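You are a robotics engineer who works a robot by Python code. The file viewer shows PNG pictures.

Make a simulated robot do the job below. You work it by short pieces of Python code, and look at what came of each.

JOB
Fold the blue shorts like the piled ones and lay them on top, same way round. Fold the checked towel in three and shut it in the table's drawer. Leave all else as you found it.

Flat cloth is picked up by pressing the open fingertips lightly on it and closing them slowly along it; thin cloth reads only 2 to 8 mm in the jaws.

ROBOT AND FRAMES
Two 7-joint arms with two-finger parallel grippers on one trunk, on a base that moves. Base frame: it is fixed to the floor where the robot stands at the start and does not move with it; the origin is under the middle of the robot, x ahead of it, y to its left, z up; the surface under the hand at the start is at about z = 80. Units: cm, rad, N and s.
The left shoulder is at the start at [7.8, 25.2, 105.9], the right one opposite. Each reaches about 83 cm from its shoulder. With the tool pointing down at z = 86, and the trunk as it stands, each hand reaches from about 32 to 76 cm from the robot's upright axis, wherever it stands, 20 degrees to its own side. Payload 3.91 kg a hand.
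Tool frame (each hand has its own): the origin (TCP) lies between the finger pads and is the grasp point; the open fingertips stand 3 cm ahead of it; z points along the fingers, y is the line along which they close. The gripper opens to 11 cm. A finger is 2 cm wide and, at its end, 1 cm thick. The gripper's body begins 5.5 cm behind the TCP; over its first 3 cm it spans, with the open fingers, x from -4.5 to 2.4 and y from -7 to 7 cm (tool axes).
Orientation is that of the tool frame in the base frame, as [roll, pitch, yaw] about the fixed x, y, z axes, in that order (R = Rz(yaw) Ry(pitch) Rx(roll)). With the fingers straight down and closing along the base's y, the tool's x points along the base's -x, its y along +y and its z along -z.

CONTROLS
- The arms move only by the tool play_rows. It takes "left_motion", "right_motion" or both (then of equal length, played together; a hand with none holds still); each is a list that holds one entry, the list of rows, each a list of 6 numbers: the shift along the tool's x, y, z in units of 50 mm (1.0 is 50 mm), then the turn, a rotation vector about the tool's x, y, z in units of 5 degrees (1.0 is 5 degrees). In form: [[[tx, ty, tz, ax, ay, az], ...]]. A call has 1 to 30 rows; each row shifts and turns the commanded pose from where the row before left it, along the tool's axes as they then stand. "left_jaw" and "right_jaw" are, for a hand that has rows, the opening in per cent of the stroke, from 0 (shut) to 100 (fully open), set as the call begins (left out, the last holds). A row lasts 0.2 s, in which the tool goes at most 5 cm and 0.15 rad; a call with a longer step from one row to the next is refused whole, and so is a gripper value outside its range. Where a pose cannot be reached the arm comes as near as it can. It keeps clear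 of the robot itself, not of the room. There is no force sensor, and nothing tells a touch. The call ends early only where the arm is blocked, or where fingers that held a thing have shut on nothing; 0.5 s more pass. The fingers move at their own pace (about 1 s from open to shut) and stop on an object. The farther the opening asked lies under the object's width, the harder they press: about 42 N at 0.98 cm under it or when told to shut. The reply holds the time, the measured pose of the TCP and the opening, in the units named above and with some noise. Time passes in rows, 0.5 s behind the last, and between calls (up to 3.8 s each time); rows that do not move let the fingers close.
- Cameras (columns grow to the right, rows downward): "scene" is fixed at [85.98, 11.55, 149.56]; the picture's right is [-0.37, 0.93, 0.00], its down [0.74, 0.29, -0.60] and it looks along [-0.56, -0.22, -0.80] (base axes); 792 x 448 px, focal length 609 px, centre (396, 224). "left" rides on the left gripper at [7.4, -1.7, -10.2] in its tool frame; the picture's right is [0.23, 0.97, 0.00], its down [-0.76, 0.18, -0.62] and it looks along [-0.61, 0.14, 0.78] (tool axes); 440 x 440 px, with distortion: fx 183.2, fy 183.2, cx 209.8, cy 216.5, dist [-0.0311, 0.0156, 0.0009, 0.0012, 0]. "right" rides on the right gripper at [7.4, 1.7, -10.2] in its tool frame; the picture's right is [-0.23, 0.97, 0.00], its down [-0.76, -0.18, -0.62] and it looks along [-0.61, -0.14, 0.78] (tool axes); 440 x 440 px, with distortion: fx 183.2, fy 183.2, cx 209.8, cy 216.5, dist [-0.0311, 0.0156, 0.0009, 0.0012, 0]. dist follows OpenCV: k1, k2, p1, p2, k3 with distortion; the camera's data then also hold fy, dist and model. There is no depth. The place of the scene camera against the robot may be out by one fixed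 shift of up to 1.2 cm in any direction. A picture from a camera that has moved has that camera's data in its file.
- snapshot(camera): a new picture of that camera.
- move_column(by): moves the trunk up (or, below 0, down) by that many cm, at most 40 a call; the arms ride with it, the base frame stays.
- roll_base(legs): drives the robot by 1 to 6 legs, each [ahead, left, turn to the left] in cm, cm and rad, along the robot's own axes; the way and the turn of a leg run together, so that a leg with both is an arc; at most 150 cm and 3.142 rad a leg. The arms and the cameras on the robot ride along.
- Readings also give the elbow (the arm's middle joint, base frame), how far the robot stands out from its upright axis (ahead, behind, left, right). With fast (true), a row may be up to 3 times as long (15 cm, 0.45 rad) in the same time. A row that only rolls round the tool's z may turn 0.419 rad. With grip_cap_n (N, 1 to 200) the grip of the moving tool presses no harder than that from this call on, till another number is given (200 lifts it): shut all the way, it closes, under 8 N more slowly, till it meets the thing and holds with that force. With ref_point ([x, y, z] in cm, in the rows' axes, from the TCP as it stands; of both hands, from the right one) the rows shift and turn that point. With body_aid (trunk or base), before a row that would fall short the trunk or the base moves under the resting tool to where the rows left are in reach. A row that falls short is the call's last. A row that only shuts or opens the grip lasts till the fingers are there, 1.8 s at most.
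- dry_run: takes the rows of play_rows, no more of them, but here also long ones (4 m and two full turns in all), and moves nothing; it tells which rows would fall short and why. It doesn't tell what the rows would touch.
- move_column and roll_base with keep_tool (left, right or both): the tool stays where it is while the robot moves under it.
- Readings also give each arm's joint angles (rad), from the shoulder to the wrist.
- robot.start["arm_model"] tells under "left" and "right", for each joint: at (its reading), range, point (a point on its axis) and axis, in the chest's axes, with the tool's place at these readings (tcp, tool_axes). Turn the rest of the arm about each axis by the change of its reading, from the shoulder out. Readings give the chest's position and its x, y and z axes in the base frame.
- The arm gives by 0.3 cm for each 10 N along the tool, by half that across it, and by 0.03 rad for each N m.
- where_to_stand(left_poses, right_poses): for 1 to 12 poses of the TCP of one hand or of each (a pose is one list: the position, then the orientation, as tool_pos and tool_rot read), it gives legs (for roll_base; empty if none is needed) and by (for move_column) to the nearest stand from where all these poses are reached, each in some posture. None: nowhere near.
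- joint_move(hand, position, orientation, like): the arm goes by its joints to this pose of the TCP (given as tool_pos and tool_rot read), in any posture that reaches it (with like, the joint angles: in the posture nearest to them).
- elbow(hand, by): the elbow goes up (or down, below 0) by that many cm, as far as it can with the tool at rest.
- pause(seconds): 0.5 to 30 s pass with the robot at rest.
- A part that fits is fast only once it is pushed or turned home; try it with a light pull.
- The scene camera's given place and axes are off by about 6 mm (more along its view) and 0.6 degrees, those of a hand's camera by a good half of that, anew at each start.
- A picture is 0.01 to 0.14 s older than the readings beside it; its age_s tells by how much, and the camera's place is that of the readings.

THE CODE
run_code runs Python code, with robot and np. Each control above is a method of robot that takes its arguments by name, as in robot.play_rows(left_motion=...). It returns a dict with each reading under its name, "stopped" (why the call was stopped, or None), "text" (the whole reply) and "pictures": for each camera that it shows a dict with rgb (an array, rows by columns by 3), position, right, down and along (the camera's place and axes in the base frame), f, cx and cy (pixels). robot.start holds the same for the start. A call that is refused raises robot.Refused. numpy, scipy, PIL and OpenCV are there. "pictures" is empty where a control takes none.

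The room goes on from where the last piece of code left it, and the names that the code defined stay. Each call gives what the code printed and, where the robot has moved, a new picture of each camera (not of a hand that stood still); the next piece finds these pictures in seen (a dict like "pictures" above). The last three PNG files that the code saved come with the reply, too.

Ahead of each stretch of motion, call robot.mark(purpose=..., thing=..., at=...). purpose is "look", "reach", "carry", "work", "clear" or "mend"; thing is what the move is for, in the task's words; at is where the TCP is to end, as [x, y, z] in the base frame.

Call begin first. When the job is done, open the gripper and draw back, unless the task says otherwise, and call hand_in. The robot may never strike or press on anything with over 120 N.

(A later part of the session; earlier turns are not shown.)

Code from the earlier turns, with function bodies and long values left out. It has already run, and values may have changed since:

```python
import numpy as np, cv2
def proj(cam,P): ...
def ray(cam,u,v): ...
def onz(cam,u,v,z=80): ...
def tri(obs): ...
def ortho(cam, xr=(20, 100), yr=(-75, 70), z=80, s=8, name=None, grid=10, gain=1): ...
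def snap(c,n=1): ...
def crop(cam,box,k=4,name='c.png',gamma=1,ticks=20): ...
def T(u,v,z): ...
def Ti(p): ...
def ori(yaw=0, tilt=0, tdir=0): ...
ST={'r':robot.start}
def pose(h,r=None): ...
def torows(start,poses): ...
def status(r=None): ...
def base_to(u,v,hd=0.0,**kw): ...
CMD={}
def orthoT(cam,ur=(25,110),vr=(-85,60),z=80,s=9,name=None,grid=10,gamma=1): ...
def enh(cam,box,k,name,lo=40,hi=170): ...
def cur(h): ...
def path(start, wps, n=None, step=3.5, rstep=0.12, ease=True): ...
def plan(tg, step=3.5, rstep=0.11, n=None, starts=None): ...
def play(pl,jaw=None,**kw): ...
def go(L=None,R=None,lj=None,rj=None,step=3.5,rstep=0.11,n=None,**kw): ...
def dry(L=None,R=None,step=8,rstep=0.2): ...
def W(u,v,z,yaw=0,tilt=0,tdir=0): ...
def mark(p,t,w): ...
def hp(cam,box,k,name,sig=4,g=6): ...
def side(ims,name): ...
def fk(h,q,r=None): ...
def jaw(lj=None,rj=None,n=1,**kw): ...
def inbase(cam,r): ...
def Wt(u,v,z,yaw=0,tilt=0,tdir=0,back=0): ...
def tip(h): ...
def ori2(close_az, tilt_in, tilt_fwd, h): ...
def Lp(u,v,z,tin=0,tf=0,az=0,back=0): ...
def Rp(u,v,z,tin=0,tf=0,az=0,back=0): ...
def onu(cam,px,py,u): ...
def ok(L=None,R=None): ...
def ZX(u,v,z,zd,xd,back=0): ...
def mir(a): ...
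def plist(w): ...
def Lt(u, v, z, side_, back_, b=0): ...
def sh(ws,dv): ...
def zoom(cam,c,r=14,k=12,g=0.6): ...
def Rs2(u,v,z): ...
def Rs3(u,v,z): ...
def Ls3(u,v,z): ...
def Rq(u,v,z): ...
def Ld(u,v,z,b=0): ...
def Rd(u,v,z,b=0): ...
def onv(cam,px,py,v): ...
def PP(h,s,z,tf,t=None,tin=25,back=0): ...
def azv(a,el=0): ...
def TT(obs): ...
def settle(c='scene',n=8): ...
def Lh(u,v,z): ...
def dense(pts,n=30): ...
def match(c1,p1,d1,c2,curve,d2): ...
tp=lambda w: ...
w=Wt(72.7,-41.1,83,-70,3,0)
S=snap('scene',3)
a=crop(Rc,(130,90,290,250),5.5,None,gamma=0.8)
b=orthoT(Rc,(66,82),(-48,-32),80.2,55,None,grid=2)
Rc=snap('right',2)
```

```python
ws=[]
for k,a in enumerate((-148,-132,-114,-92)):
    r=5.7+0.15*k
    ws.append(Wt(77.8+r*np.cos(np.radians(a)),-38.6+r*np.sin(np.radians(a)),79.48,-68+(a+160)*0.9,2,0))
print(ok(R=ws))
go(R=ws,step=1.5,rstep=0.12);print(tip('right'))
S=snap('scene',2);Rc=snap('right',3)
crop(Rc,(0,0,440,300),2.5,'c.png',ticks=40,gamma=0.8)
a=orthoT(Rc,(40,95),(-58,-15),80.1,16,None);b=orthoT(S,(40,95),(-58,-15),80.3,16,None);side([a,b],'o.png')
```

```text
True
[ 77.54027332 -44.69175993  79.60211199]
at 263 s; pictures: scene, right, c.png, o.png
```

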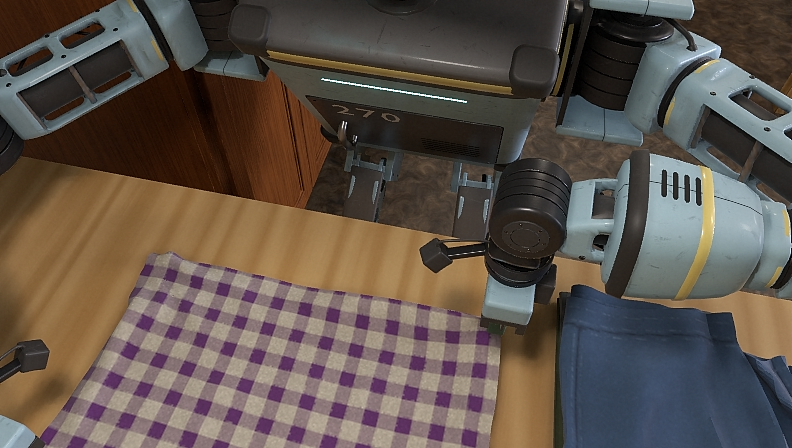

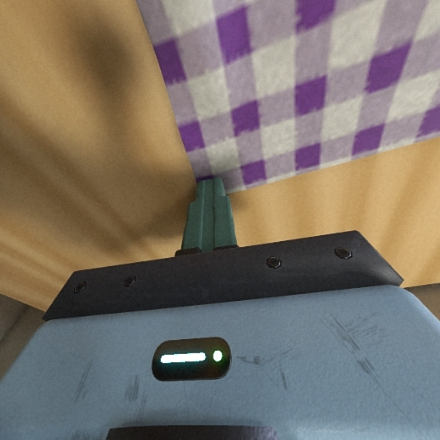

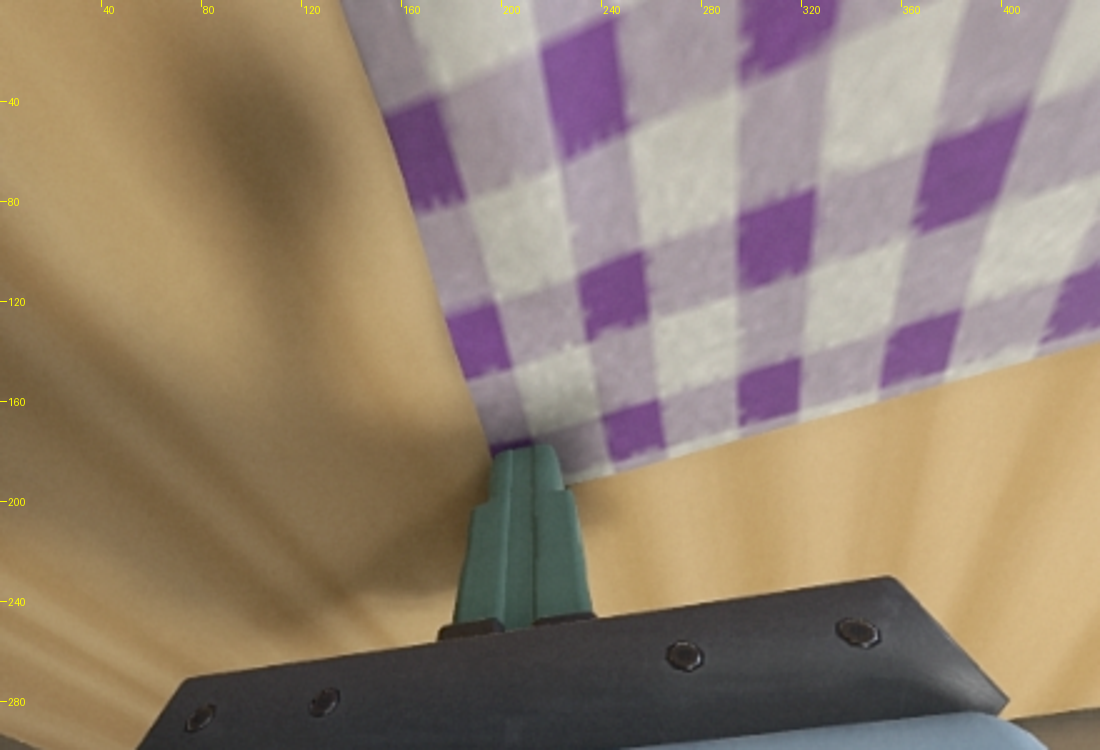

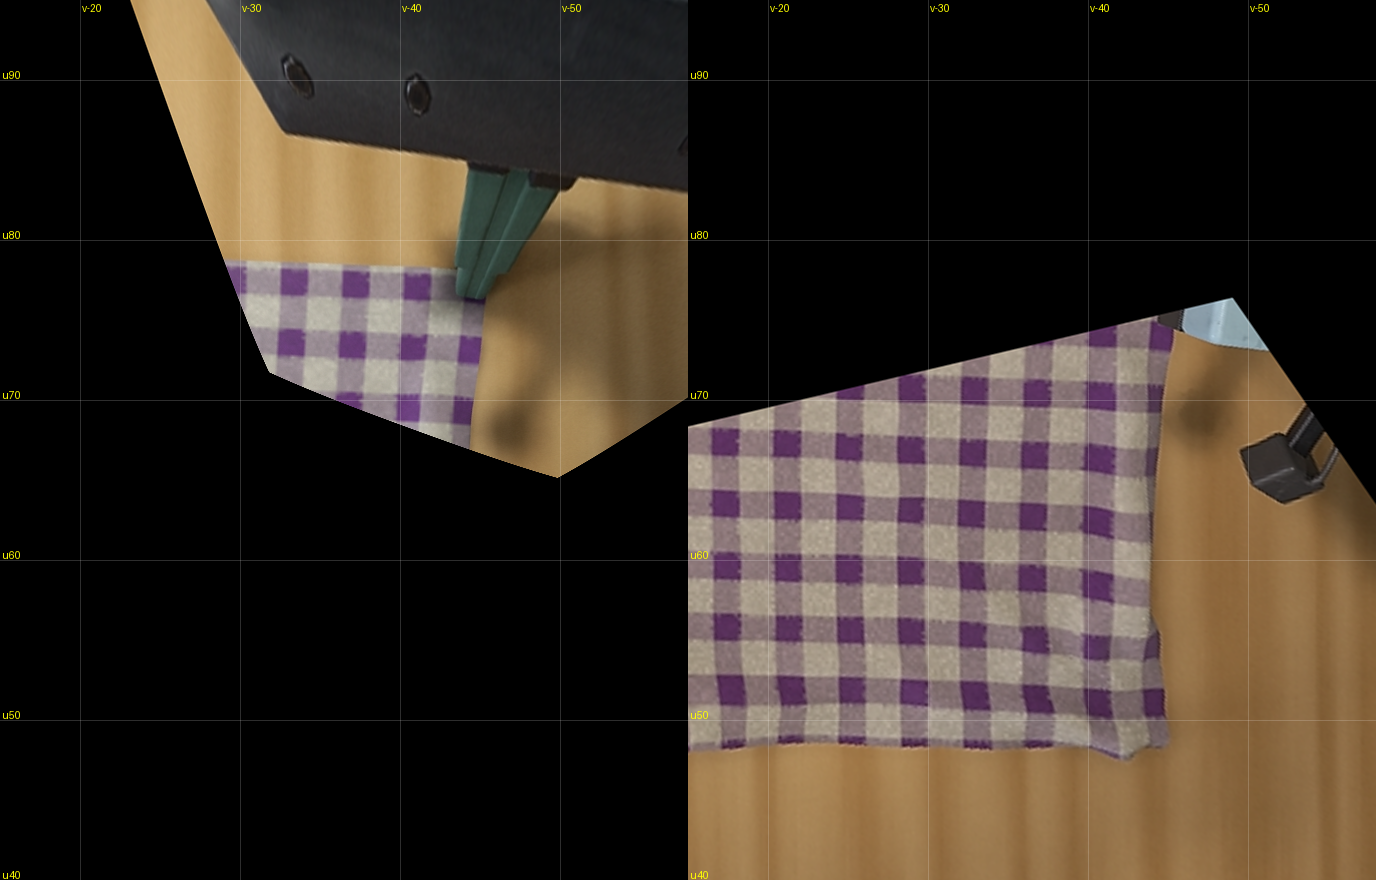

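```python
ws=[Wt(77.5,-44.7,83,-8,3,0),Wt(75,-30,90,0,18,0),Wt(74,-8,91,0,32,0),Wt(77.5,3,80.5,0,34,0,back=7)]
g=ok(R=ws+[Wt(77.8,3,80.0,0,34,0)]);print(g)
if g:
    mark('reach','checked towel far left corner',ws[-1])
    go(R=ws,rj=42);status()
    S=snap('scene',2);Rc=snap('right',3);Lc=snap('left',2)
    crop(Rc,(0,0,440,300),2.5,'c.png',ticks=40,gamma=0.8)
    orthoT(Rc,(62,90),(-20,14),80.2,30,'o.png',grid=2)
```

```text
19 right hand would fall short: row 18, 19 (row 18: the arm would meet the robot's body; short by 1.0 cm and 0.0 rad; no clear posture reaches the last pose from here; it does with the base 7.1 cm ahead and 7.1 to the left; it does with the tool turned by [0.122, 0.209, 0.105] rad about the base axes; with body_aid the robot looks for a place from which the rows are in reach)
False
at 263 s; pictures: scene
```

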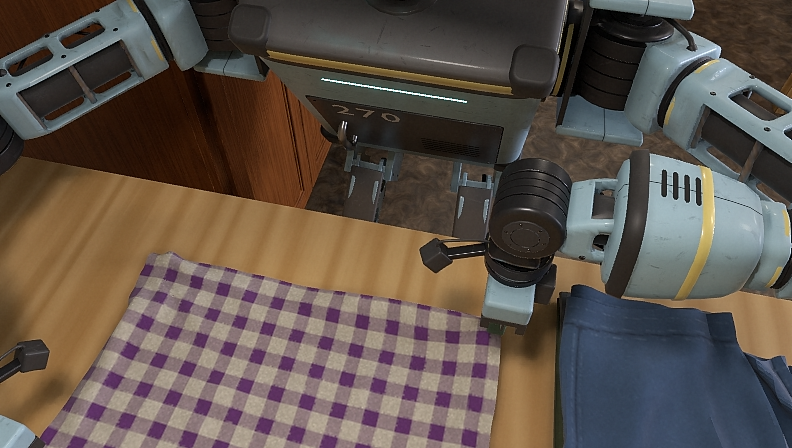

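```python
for ly in (45,10):
  for t in (34,26):
    ws=[Wt(77.5,-44.7,83,-8,3,0),Wt(75,-30,90,0,18,0),Wt(74,-8,91,0,t-2,0),Wt(77.5,3,80.5,0,t,0,back=7),Wt(77.8,3,80.0,0,t,0)]
    ls=[Wt(50.3,3.5,84.5,90+(ly-90)*f,2,0) for f in (0.1,0.5,1,1,1)]
    print(ly,t,ok(L=ls,R=ws))
```

```text
19 right hand would fall short: row 18, 19 (row 18: the arm would meet the robot's body; short by 1.0 cm and 0.0 rad; no clear posture reaches the last pose from here; it does with the base 7.1 cm ahead and 7.1 to the left; it does with the tool turned by [0.122, 0.209, 0.105] rad about the base axes; with body_aid the robot looks for a place from which the rows are in reach)
45 34 False
19 right hand would fall short: row 16, 18, 19 (row 16: the arm would meet the robot's body; short by 1.6 cm and 0.0 rad; no clear posture reaches the last pose from here; it does with the base 7.1 cm ahead and 7.1 to the left; it does with the tool turned by [0.227, 0.035, 0.122] rad about the base axes; with body_aid the robot looks for a place from which the rows are in reach)
45 26 False
20 right hand would fall short: row 19, 20 (row 19: the arm would meet the robot's body; short by 1.0 cm and 0.0 rad; no clear posture reaches the last pose from here; it does with the base 7.1 cm ahead and 7.1 to the left; it does with the tool turned by [0.122, 0.209, 0.105] rad about the base axes; with body_aid the robot looks for a place from which the rows are in reach)
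10 34 False
20 right hand would fall short: row 17, 19, 20 (row 17: the arm would meet the robot's body; short by 1.8 cm and 0.0 rad; no clear posture reaches the last pose from here; it does with the base 7.1 cm ahead and 7.1 to the left; it does with the tool turned by [0.227, 0.035, 0.122] rad about the base axes; with body_aid the robot looks for a place from which the rows are in reach)
10 26 False
at 263 s; pictures: scene
```

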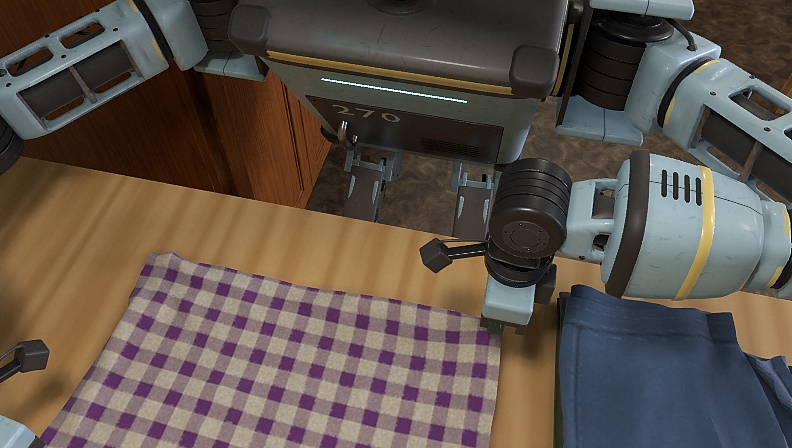

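```python
def okq(L=None,R=None):
    import io,contextlib
    b=io.StringIO()
    with contextlib.redirect_stdout(b): g=ok(L,R)
    return True if g else b.getvalue()[:170].replace('\n',' ')
for y,t,td in [(10,34,10),(15,34,15),(20,34,20),(20,28,20),(25,30,25),(10,34,18)]:
    ws=[Wt(77.5,-44.7,83,-8,3,0),Wt(75,-30,90,0,18,0),Wt(74,-8,91,y,t-2,td),Wt(77.5,3,80.5,y,t,td,back=7),Wt(77.8,3.5,80.0,y,t,td)]
    print(y,t,td,okq(R=ws))
for y,t,td in [(-45,0,0),(-45,12,180),(-30,0,0),(-45,15,-90),(-45,15,90)]:
    ls=[Wt(50.3,0,88,60,0,0),Wt(50.3,-12,92,10,t/2,td),Wt(50,-22,87,-30,t,td),Wt(49.8,-27,81.3,y,t,td)]
    print('L',y,t,td,okq(L=ls))
```

```text
10 34 10 True
15 34 15 True
20 34 20 True
20 28 20 True
25 30 25 True
10 34 18 True
L -45 0 0 True
L -45 12 180 True
L -30 0 0 True
L -45 15 -90 True
L -45 15 90 23 left hand would fall short: row 22, 23 (row 22: the arm would meet the robot's body; short by 2.5 cm and 0.087 rad; no clear posture reaches the last pose from here; i
at 263 s; pictures: scene
```

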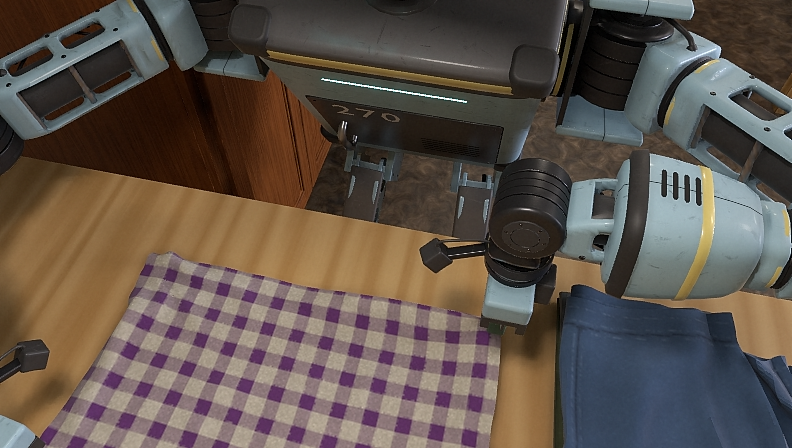

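```python
ws=[Wt(77.5,-44.7,83,-8,3,0),Wt(75,-30,89,0,18,0),Wt(75,-9,90,12,29,12),Wt(77.7,3.2,80.3,12,30,12,back=6)]
g=ok(R=ws+[Wt(77.8,3.8,80.0,12,30,12)]);print(g)
if g:
    mark('reach','checked towel far left corner',ws[-1])
    go(R=ws,rj=42);status()
    S=snap('scene',2);Rc=snap('right',3);Lc=snap('left',2)
    crop(Rc,(0,0,440,300),2.5,'c.png',ticks=40,gamma=0.8)
    orthoT(Rc,(62,90),(-20,14),80.2,30,'o.png',grid=2)
```

```text
True
left T [50.43  3.53 88.  ] z [ 0.03 -0.01 -1.  ] y [-1.    0.   -0.03] w 0.2 elb [ 48.  34. 109.] q [ 2.28  0.83 -1.69  2.46 -1.55  1.48  0.05]
right T [73.22  2.33 88.05] z [ 0.49  0.1  -0.87] y [-0.2   0.98  0.  ] w 4.61 elb [ 56. -29. 105.] q [ 2.09 -0.19 -1.57  1.22 -2.1   1.38 -1.89]
t 266.4 base [ 16.4 -13.3] 0.002 chest [ 22.1 -13.3 107.1] out [60.0, 31.0, 54.0, 32.0] trunk [-32.2, 19.2] stopped None
at 266 s; pictures: scene, right, c.png, o.png
```

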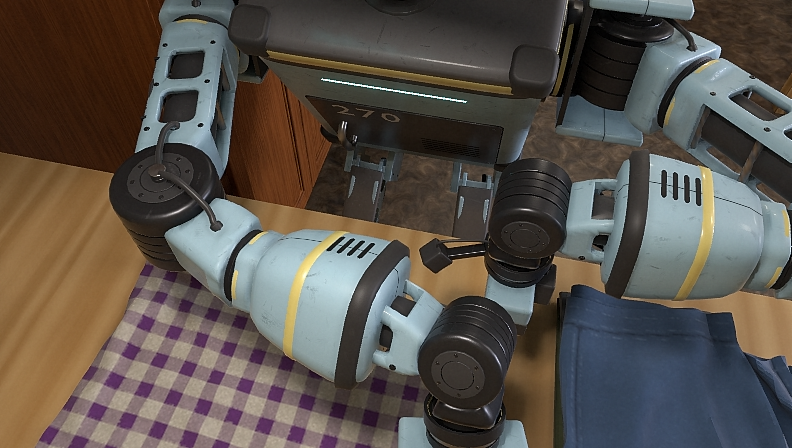

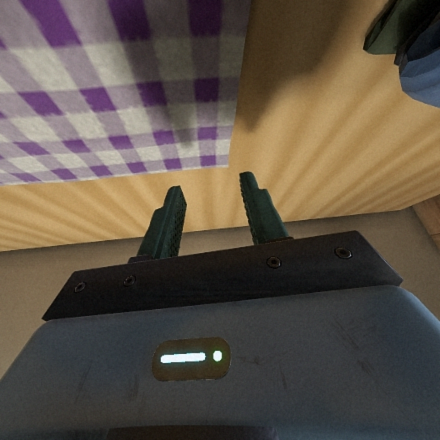

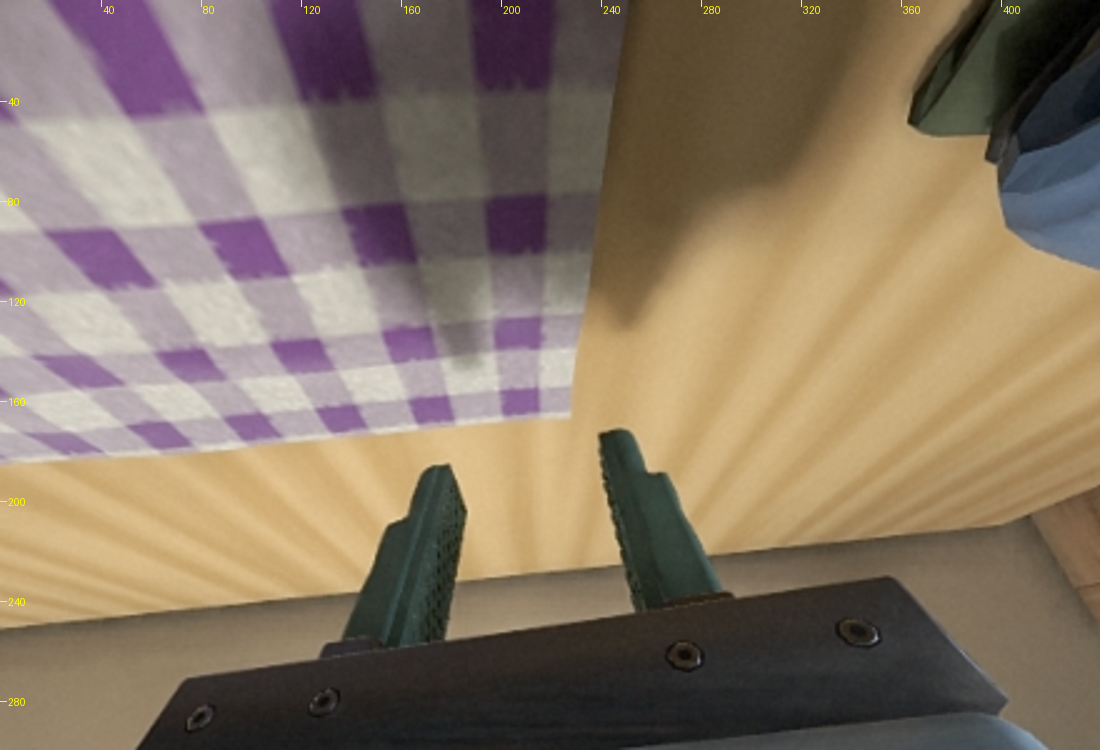

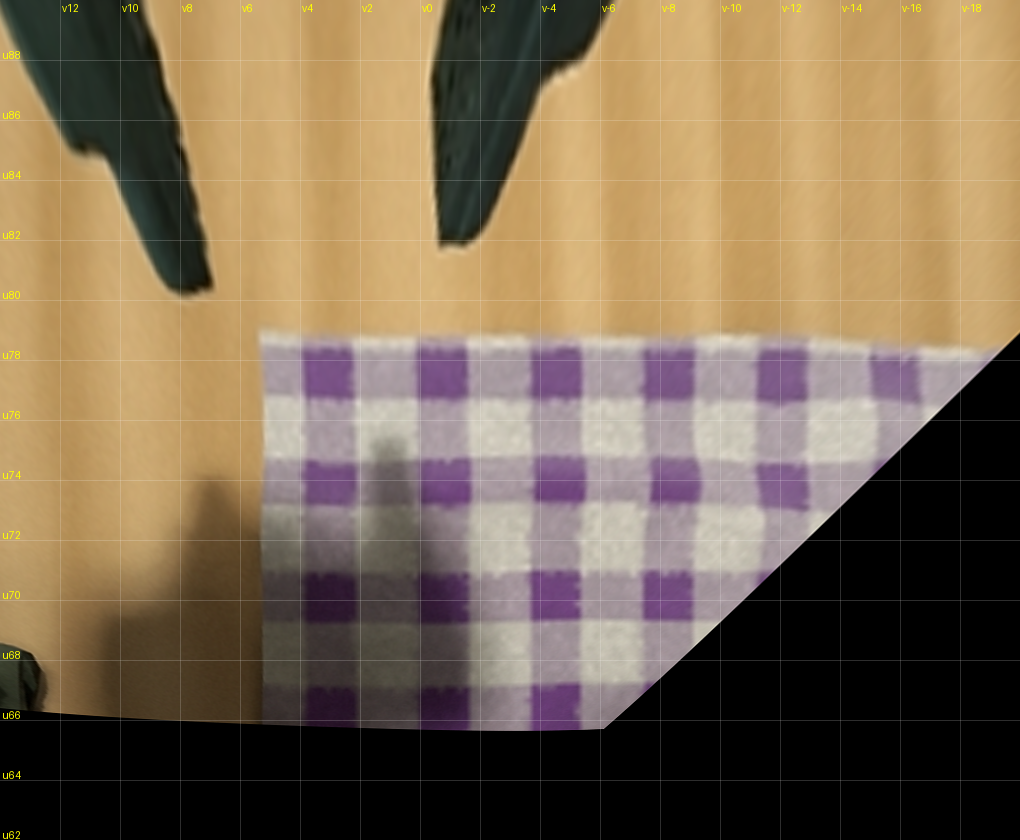

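```python
w=Wt(77.9,4.4,80.1,12,30,12)
mark('reach','checked towel far left corner',w)
go(R=[Wt(77.9,4.4,80.1,12,30,12,back=1.8),w],rj=35,n=5)
print(tip('right'),ST['r']['right_width'])
Rc=snap('right',2);crop(Rc,(120,80,320,260),5,'c.png',gamma=0.7)
```

```text
right off by [-0.67 -0.06  1.13] 0.005
[77.22521559  4.343818   81.22954573] 3.8
at 268 s; pictures: scene, right, c.png
```

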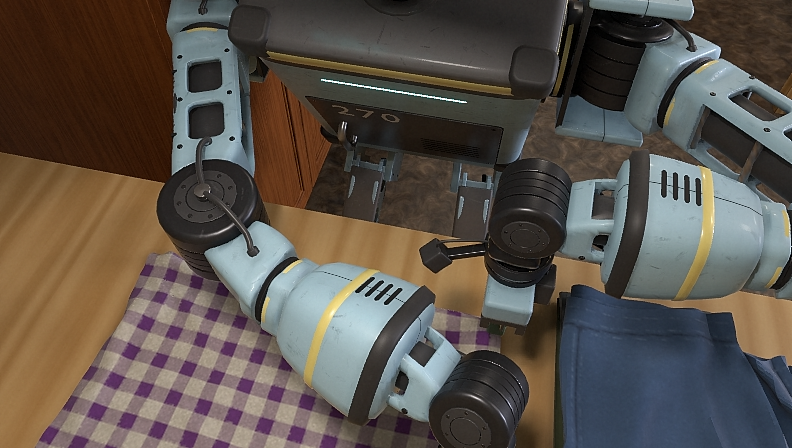

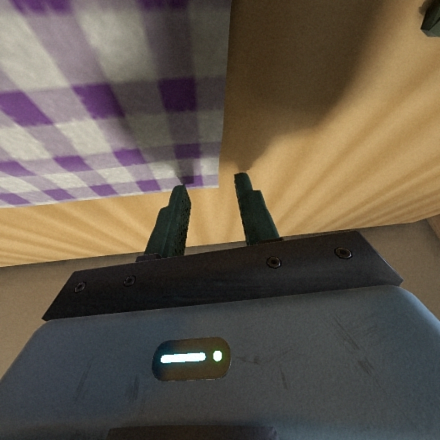

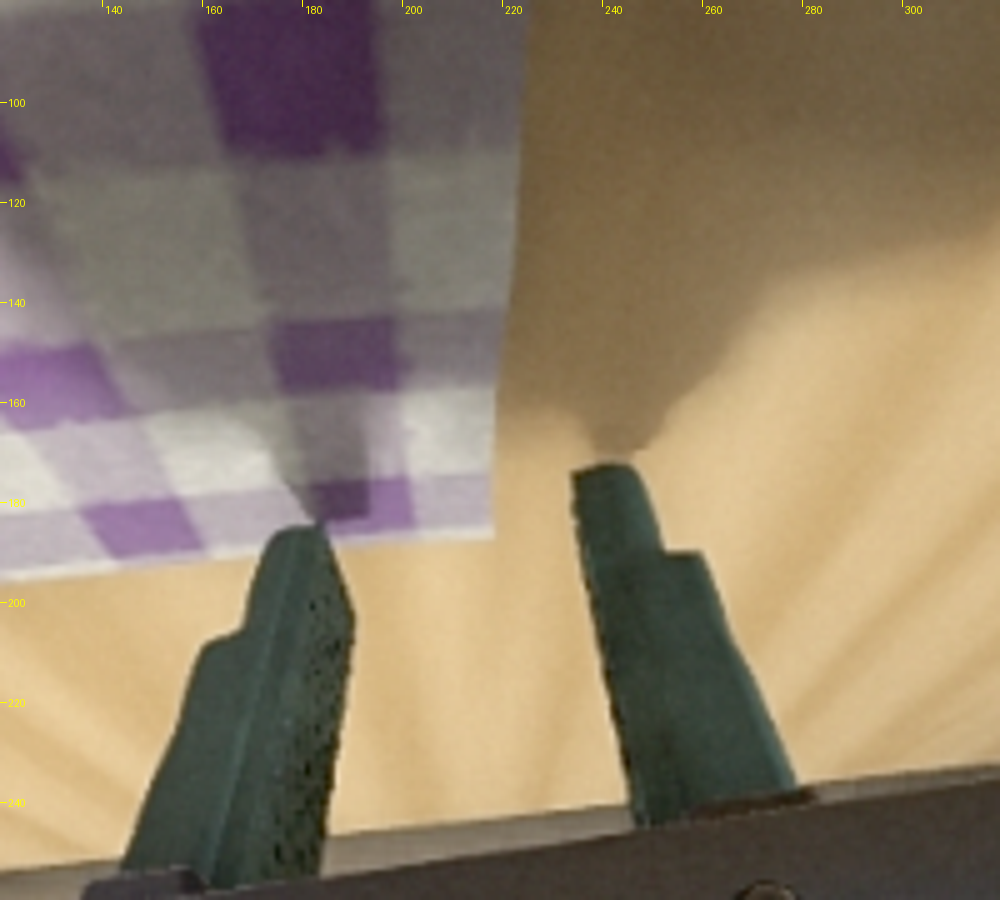

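```python
print(ST['r']['text']);status()
CMD.pop('right',None)
for y,t in [(12,30),(15,30),(18,30),(20,32),(15,36),(24,30)]:
    print(y,t,okq(R=[Wt(77.6,4.3,81,y,t,y),Wt(77.7,4.3,79.9,y,t,y)]))
```

```text
clock: 267.6
left_tool_pos: [49.37, 10.82, 88.02]
left_tool_rot: [-3.108, -0.005, -1.426]
left_width: 0.2
left_joint angles: [2.286, 0.831, -1.686, 2.457, -1.545, 1.487, 0.051]
left_elbow: [42.8, 40.99, 109.31]
right_tool_pos: [74.37, 15.01, 83.83]
right_tool_rot: [3.138, 0.522, -2.792]
right_width: 3.8
right_joint angles: [2.011, -0.284, -1.58, 0.988, -2.155, 1.286, -1.993]
right_elbow: [57.89, -18.19, 101.99]
right hand out of reach, approached as far as the arm can: row 4 (row 4: the arm would meet the robot's body; short by 0.6 cm and 0.0 rad)
right joints allow a turn about the tool's z of: [2.094, 0.0]
trunk travel left (down, up): [-32.2, 19.2]
robot x, y, heading: [18.18, -10.79, 0.148]
stands out: [63.0, 31.0, 54.0, 32.0]
chest position: [23.81, -10.0, 107.05]
chest axes: [[0.8356, 0.1216, -0.5357], [-0.144, 0.9896, 0.0], [0.5301, 0.0771, 0.8444]]
left T [50.42  3.52 88.02] z [ 0.03 -0.01 -1.  ] y [-1.    0.   -0.03] w 0.2 elb [ 48.  34. 109.] q [ 2.29  0.83 -1.69  2.46 -1.54  1.49  0.05]
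right T [75.76  4.03 83.83] z [ 0.49  0.1  -0.87] y [-0.2   0.98  0.  ] w 3.8 elb [ 55. -26. 102.] q [ 2.01 -0.28 -1.58  0.99 -2.15  1.29 -1.99]
t 267.6 base [ 16.4 -13.3] 0.002 chest [ 22.1 -13.4 107. ] out [63.0, 31.0, 54.0, 32.0] trunk [-32.2, 19.2] stopped None
12 30 True
15 30 True
18 30 True
20 32 True
15 36 True
24 30 True
at 268 s; pictures: scene
```

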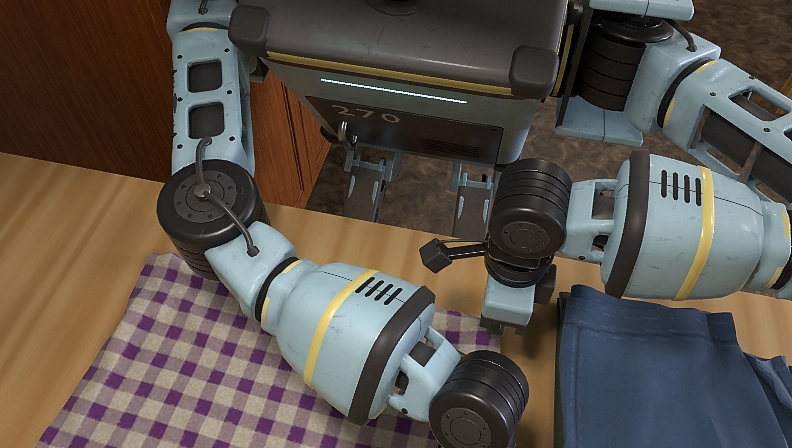

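```python
w=Wt(77.6,4.2,80.1,19,30,19)
go(R=[w],n=3)
print(tip('right'),[l for l in ST['r']['text'].split('\n') if 'reach' in l])
Rc=snap('right',2);crop(Rc,(120,80,320,260),5,'c.png',gamma=0.7)
```

```text
[77.59372194  4.15105259 80.11709699] []
at 268 s; pictures: scene, right, c.png
```

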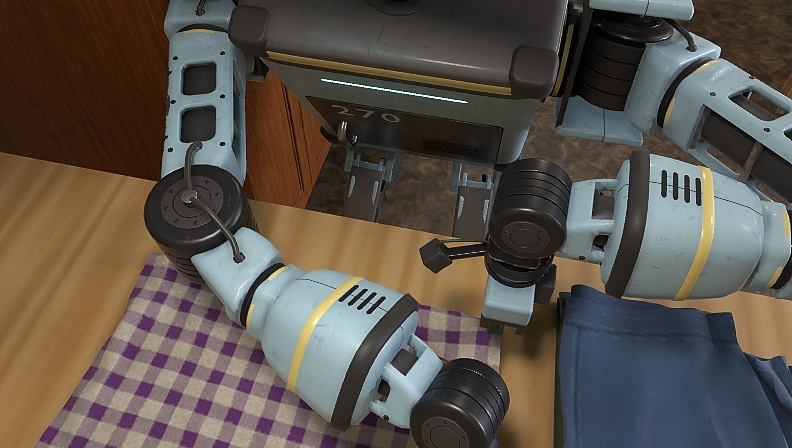

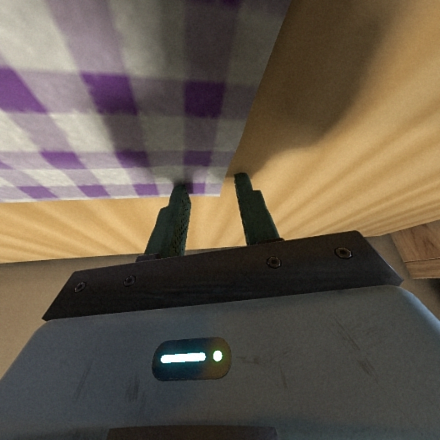

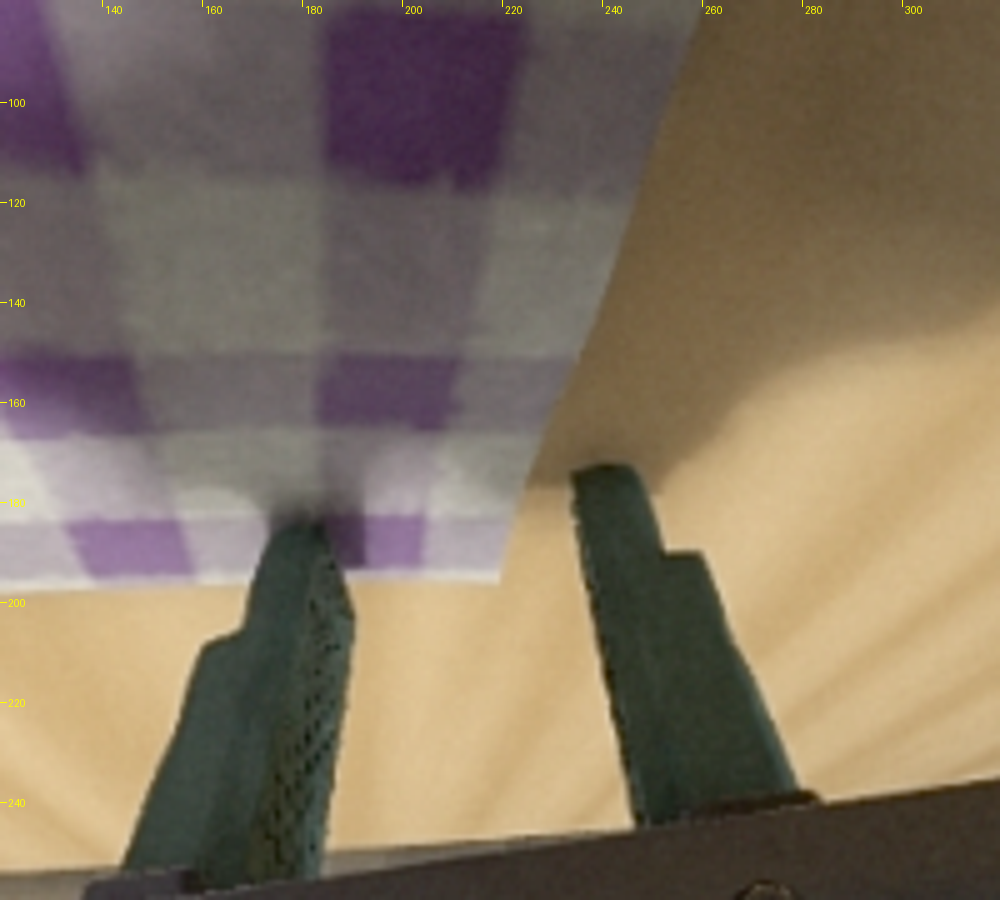

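```python
go(R=[Wt(77.65,4.05,79.8,19,30,19)],n=1);print(tip('right'))
go(R=[Wt(77.85,3.4,79.8,19,30,19)],rj=17,n=1);print(tip('right'))
Rm=snap('right',2)
go(R=[Wt(78.0,2.9,79.85,19,30,19)],rj=0,n=2);print(tip('right'),ST['r']['right_width'])
Rc=snap('right',2);side([crop(c,(140,100,290,250),6,None,gamma=0.7) for c in (Rm,Rc)],'c.png')
```

```text
right off by [-0.09  0.08  0.29] 0.01
[77.57934159  4.12772241 80.1031529 ]
right off by [ 0.03 -0.04  0.3 ] 0.01
[77.89998622  3.36074177 80.11463385]
right off by [-0.1   0.1   0.24] 0.011
[77.91638829  3.00207397 80.10313714] 0.29
at 271 s; pictures: scene, right, c.png
```

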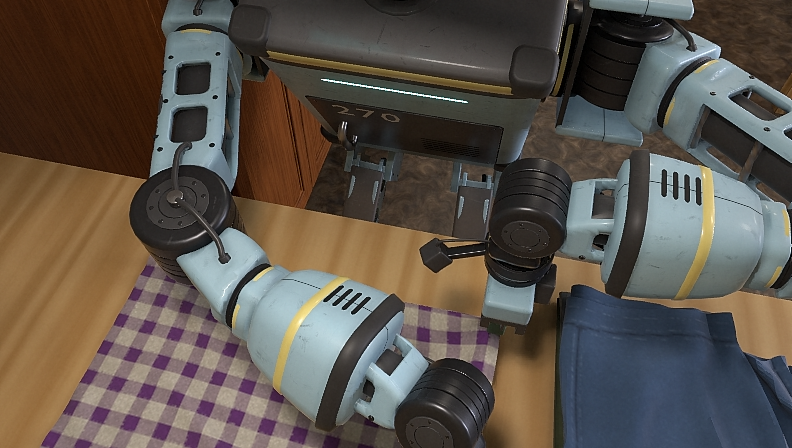

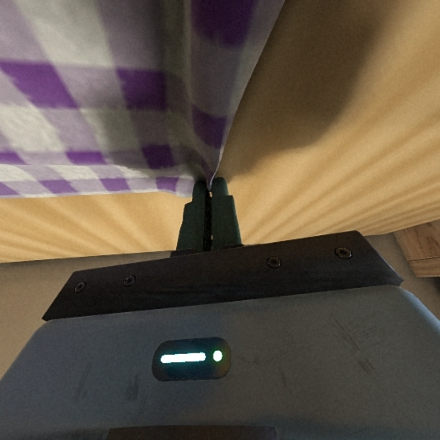

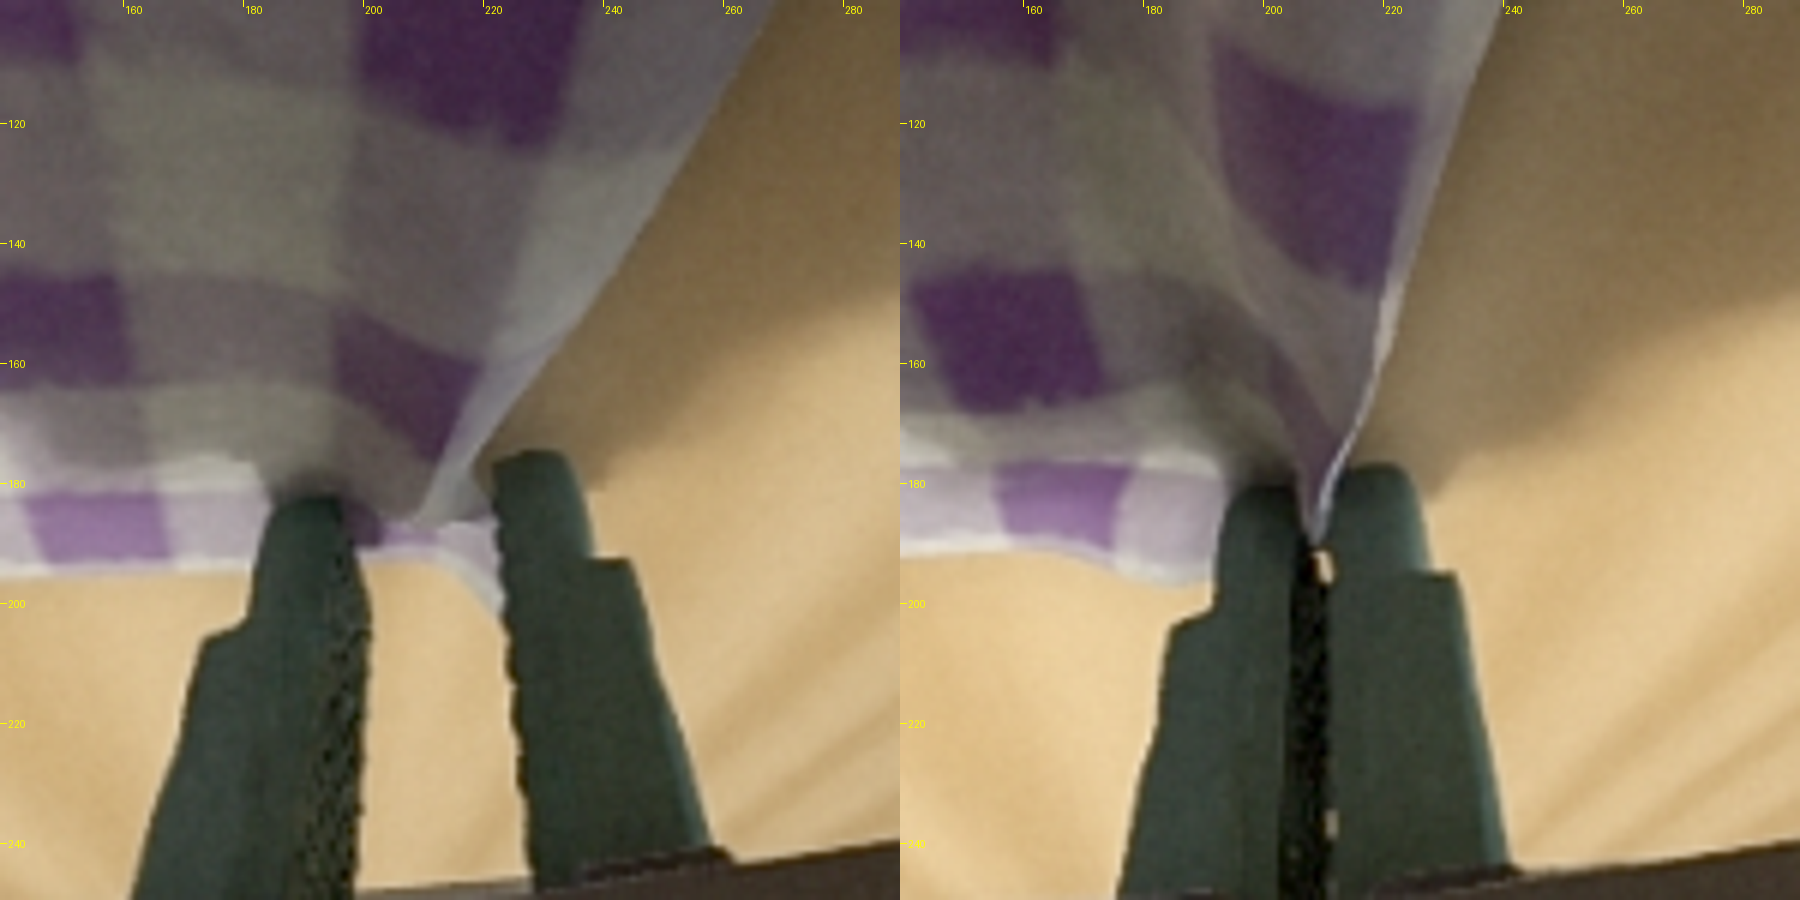

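```python
Rs=[Wt(77.8,1.2,84.5,15,30,18),Wt(77.8,-4,89,8,30,22),Wt(77.8,-11.5,91,0,30,35),Wt(77.8,-19,88.5,-6,35,55),Wt(77.7,-23.5,84.3,-10,40,68),Wt(77.7,-25,81.8,-10,41,70)]
Ls=[Wt(50.2,1.3,86.5,72,1,0),Wt(50.1,-4.5,90,44,0,0),Wt(50.0,-12.3,92,12,0,0),Wt(49.9,-20.3,89,-18,0,0),Wt(49.8,-25,84.5,-38,0,0),Wt(49.7,-26.7,81.6,-45,0,0)]
g=ok(L=Ls,R=Rs);print(g)
if g:
    mark('work','fold the checked towel, left third',Rs[-1])
    go(L=Ls,R=Rs,step=2.5,rstep=0.125);status()
    print([l for l in ST['r']['text'].split('\n') if 'reach' in l])
    S=snap('scene',2);Rc=snap('right',2);Lc=snap('left',2)
    side([crop(c,(0,0,440,300),2,None,ticks=40,gamma=0.8) for c in (Lc,Rc)],'c.png')
    orthoT(S,(40,85),(-55,10),80.5,16,'o.png')
```

```text
True
left T [ 49.84 -26.72  84.66] z [ 0.01  0.   -1.  ] y [0.71 0.71 0.01] w 0.2 elb [ 56.   3. 106.] q [ 2.14 -0.17 -1.64  1.71 -1.58  1.5  -2.05]
right T [ 76.97 -26.91  84.07] z [ 0.22  0.62 -0.76] y [0.09 0.76 0.64] w 0.25 elb [ 49. -58.  96.] q [ 1.7   0.7  -1.14  1.57 -1.57  1.06 -2.26]
t 275.3 base [ 16.4 -13.3] 0.002 chest [ 22.1 -13.3 107. ] out [64.0, 31.0, 32.0, 52.0] trunk [-32.2, 19.2] stopped None
[]
at 275 s; pictures: scene, right, left, c.png, o.png
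```

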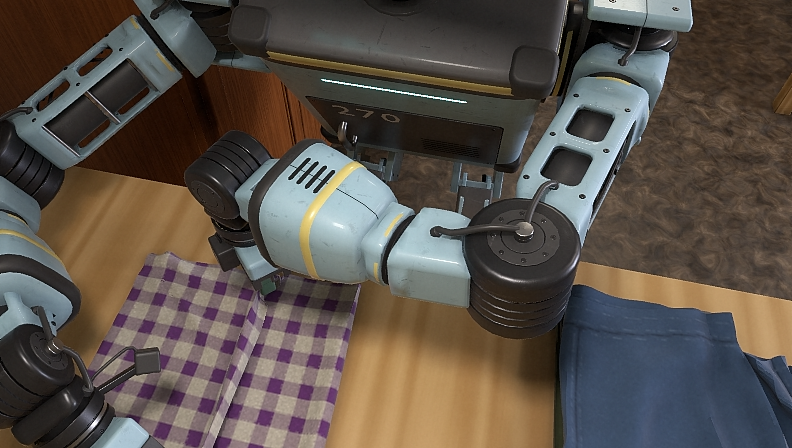

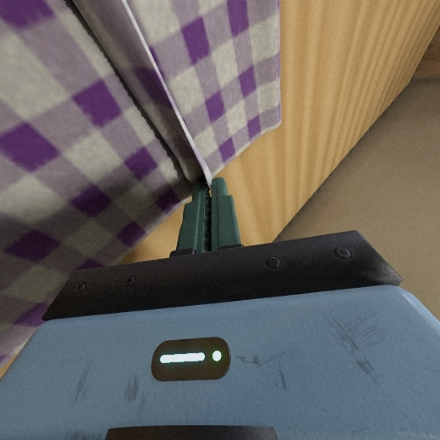

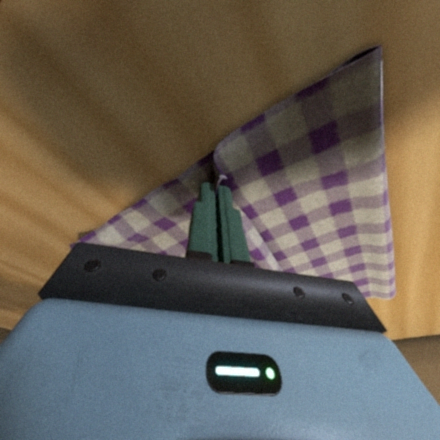

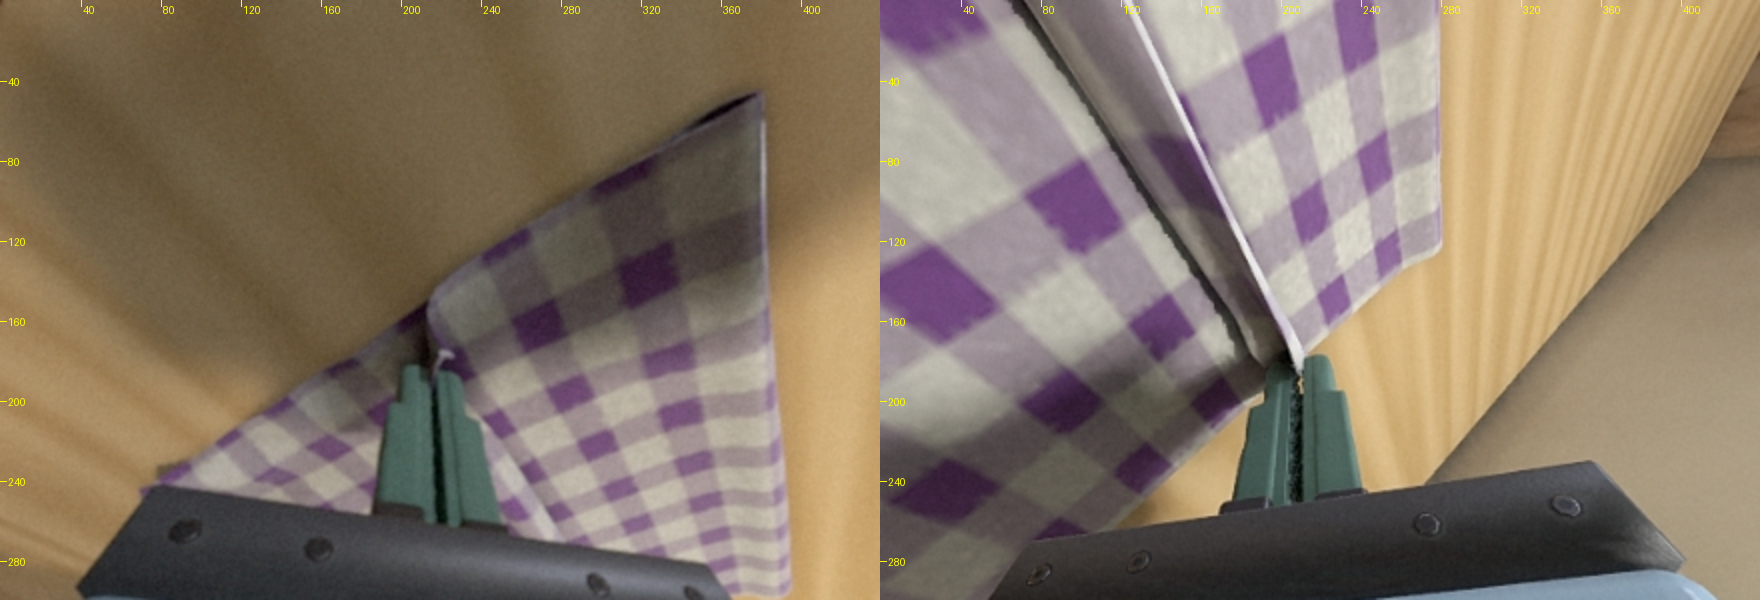

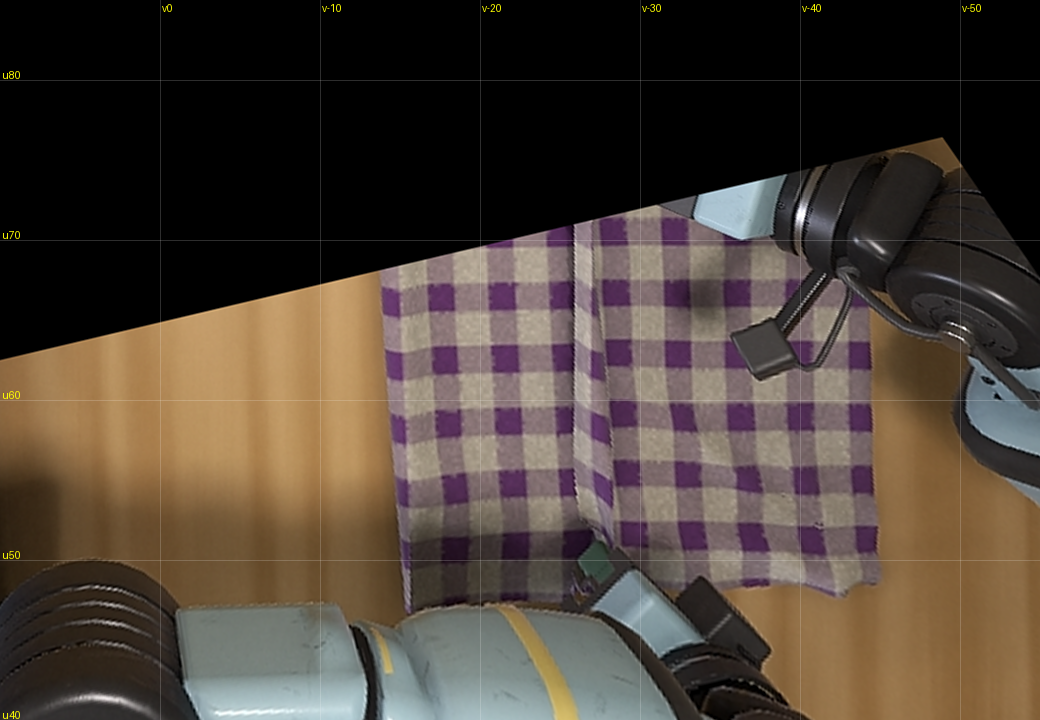

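```python
Rs=[Wt(77.7,-20.5,87,-8,38,60),Wt(77.8,-13,93,-4,34,45),Wt(77.8,-9.8,93.6,-4,34,45),Wt(77.8,-12,92.6,-4,34,45),Wt(77.8,-18,86.8,-7,38,60),Wt(77.7,-22.3,82.8,-10,41,70),Wt(77.7,-25.0,81.5,-10,41,70)]
Ls=[Wt(49.9,-22,87,-40,0,0),Wt(50,-14,93.3,-35,0,0),Wt(50,-10.5,94,-35,0,0),Wt(50,-12.6,93,-35,0,0),Wt(49.9,-18.6,87,-40,0,0),Wt(49.8,-23,82.8,-48,0,0),Wt(49.7,-26.2,81.4,-52,0,0)]
g=ok(L=Ls,R=Rs);print(g)
if g:
    mark('mend','checked towel, left third',Rs[-1])
    go(L=Ls,R=Rs,step=2.3,rstep=0.125);status()
    print([l for l in ST['r']['text'].split('\n') if 'reach' in l])
    S=snap('scene',2);Rc=snap('right',2);Lc=snap('left',2)
    side([crop(c,(0,0,440,300),2,None,ticks=40,gamma=0.8) for c in (Lc,Rc)],'c.png')
    orthoT(S,(40,85),(-55,10),80.5,16,'o.png')
```

```text
True
left T [ 49.82 -26.27  84.4 ] z [ 0.01  0.   -1.  ] y [0.79 0.62 0.01] w 0.2 elb [ 56.   4. 106.] q [ 2.14 -0.15 -1.65  1.73 -1.58  1.5  -2.16]
right T [ 76.95 -26.94  83.76] z [ 0.22  0.62 -0.76] y [0.08 0.76 0.64] w 0.25 elb [ 49. -58.  95.] q [ 1.68  0.7  -1.13  1.57 -1.58  1.07 -2.28]
t 279.7 base [ 16.4 -13.3] 0.002 chest [ 22.1 -13.3 107. ] out [64.0, 31.0, 32.0, 52.0] trunk [-32.2, 19.2] stopped None
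[]
at 280 s; pictures: scene, right, left, c.png, o.png
```

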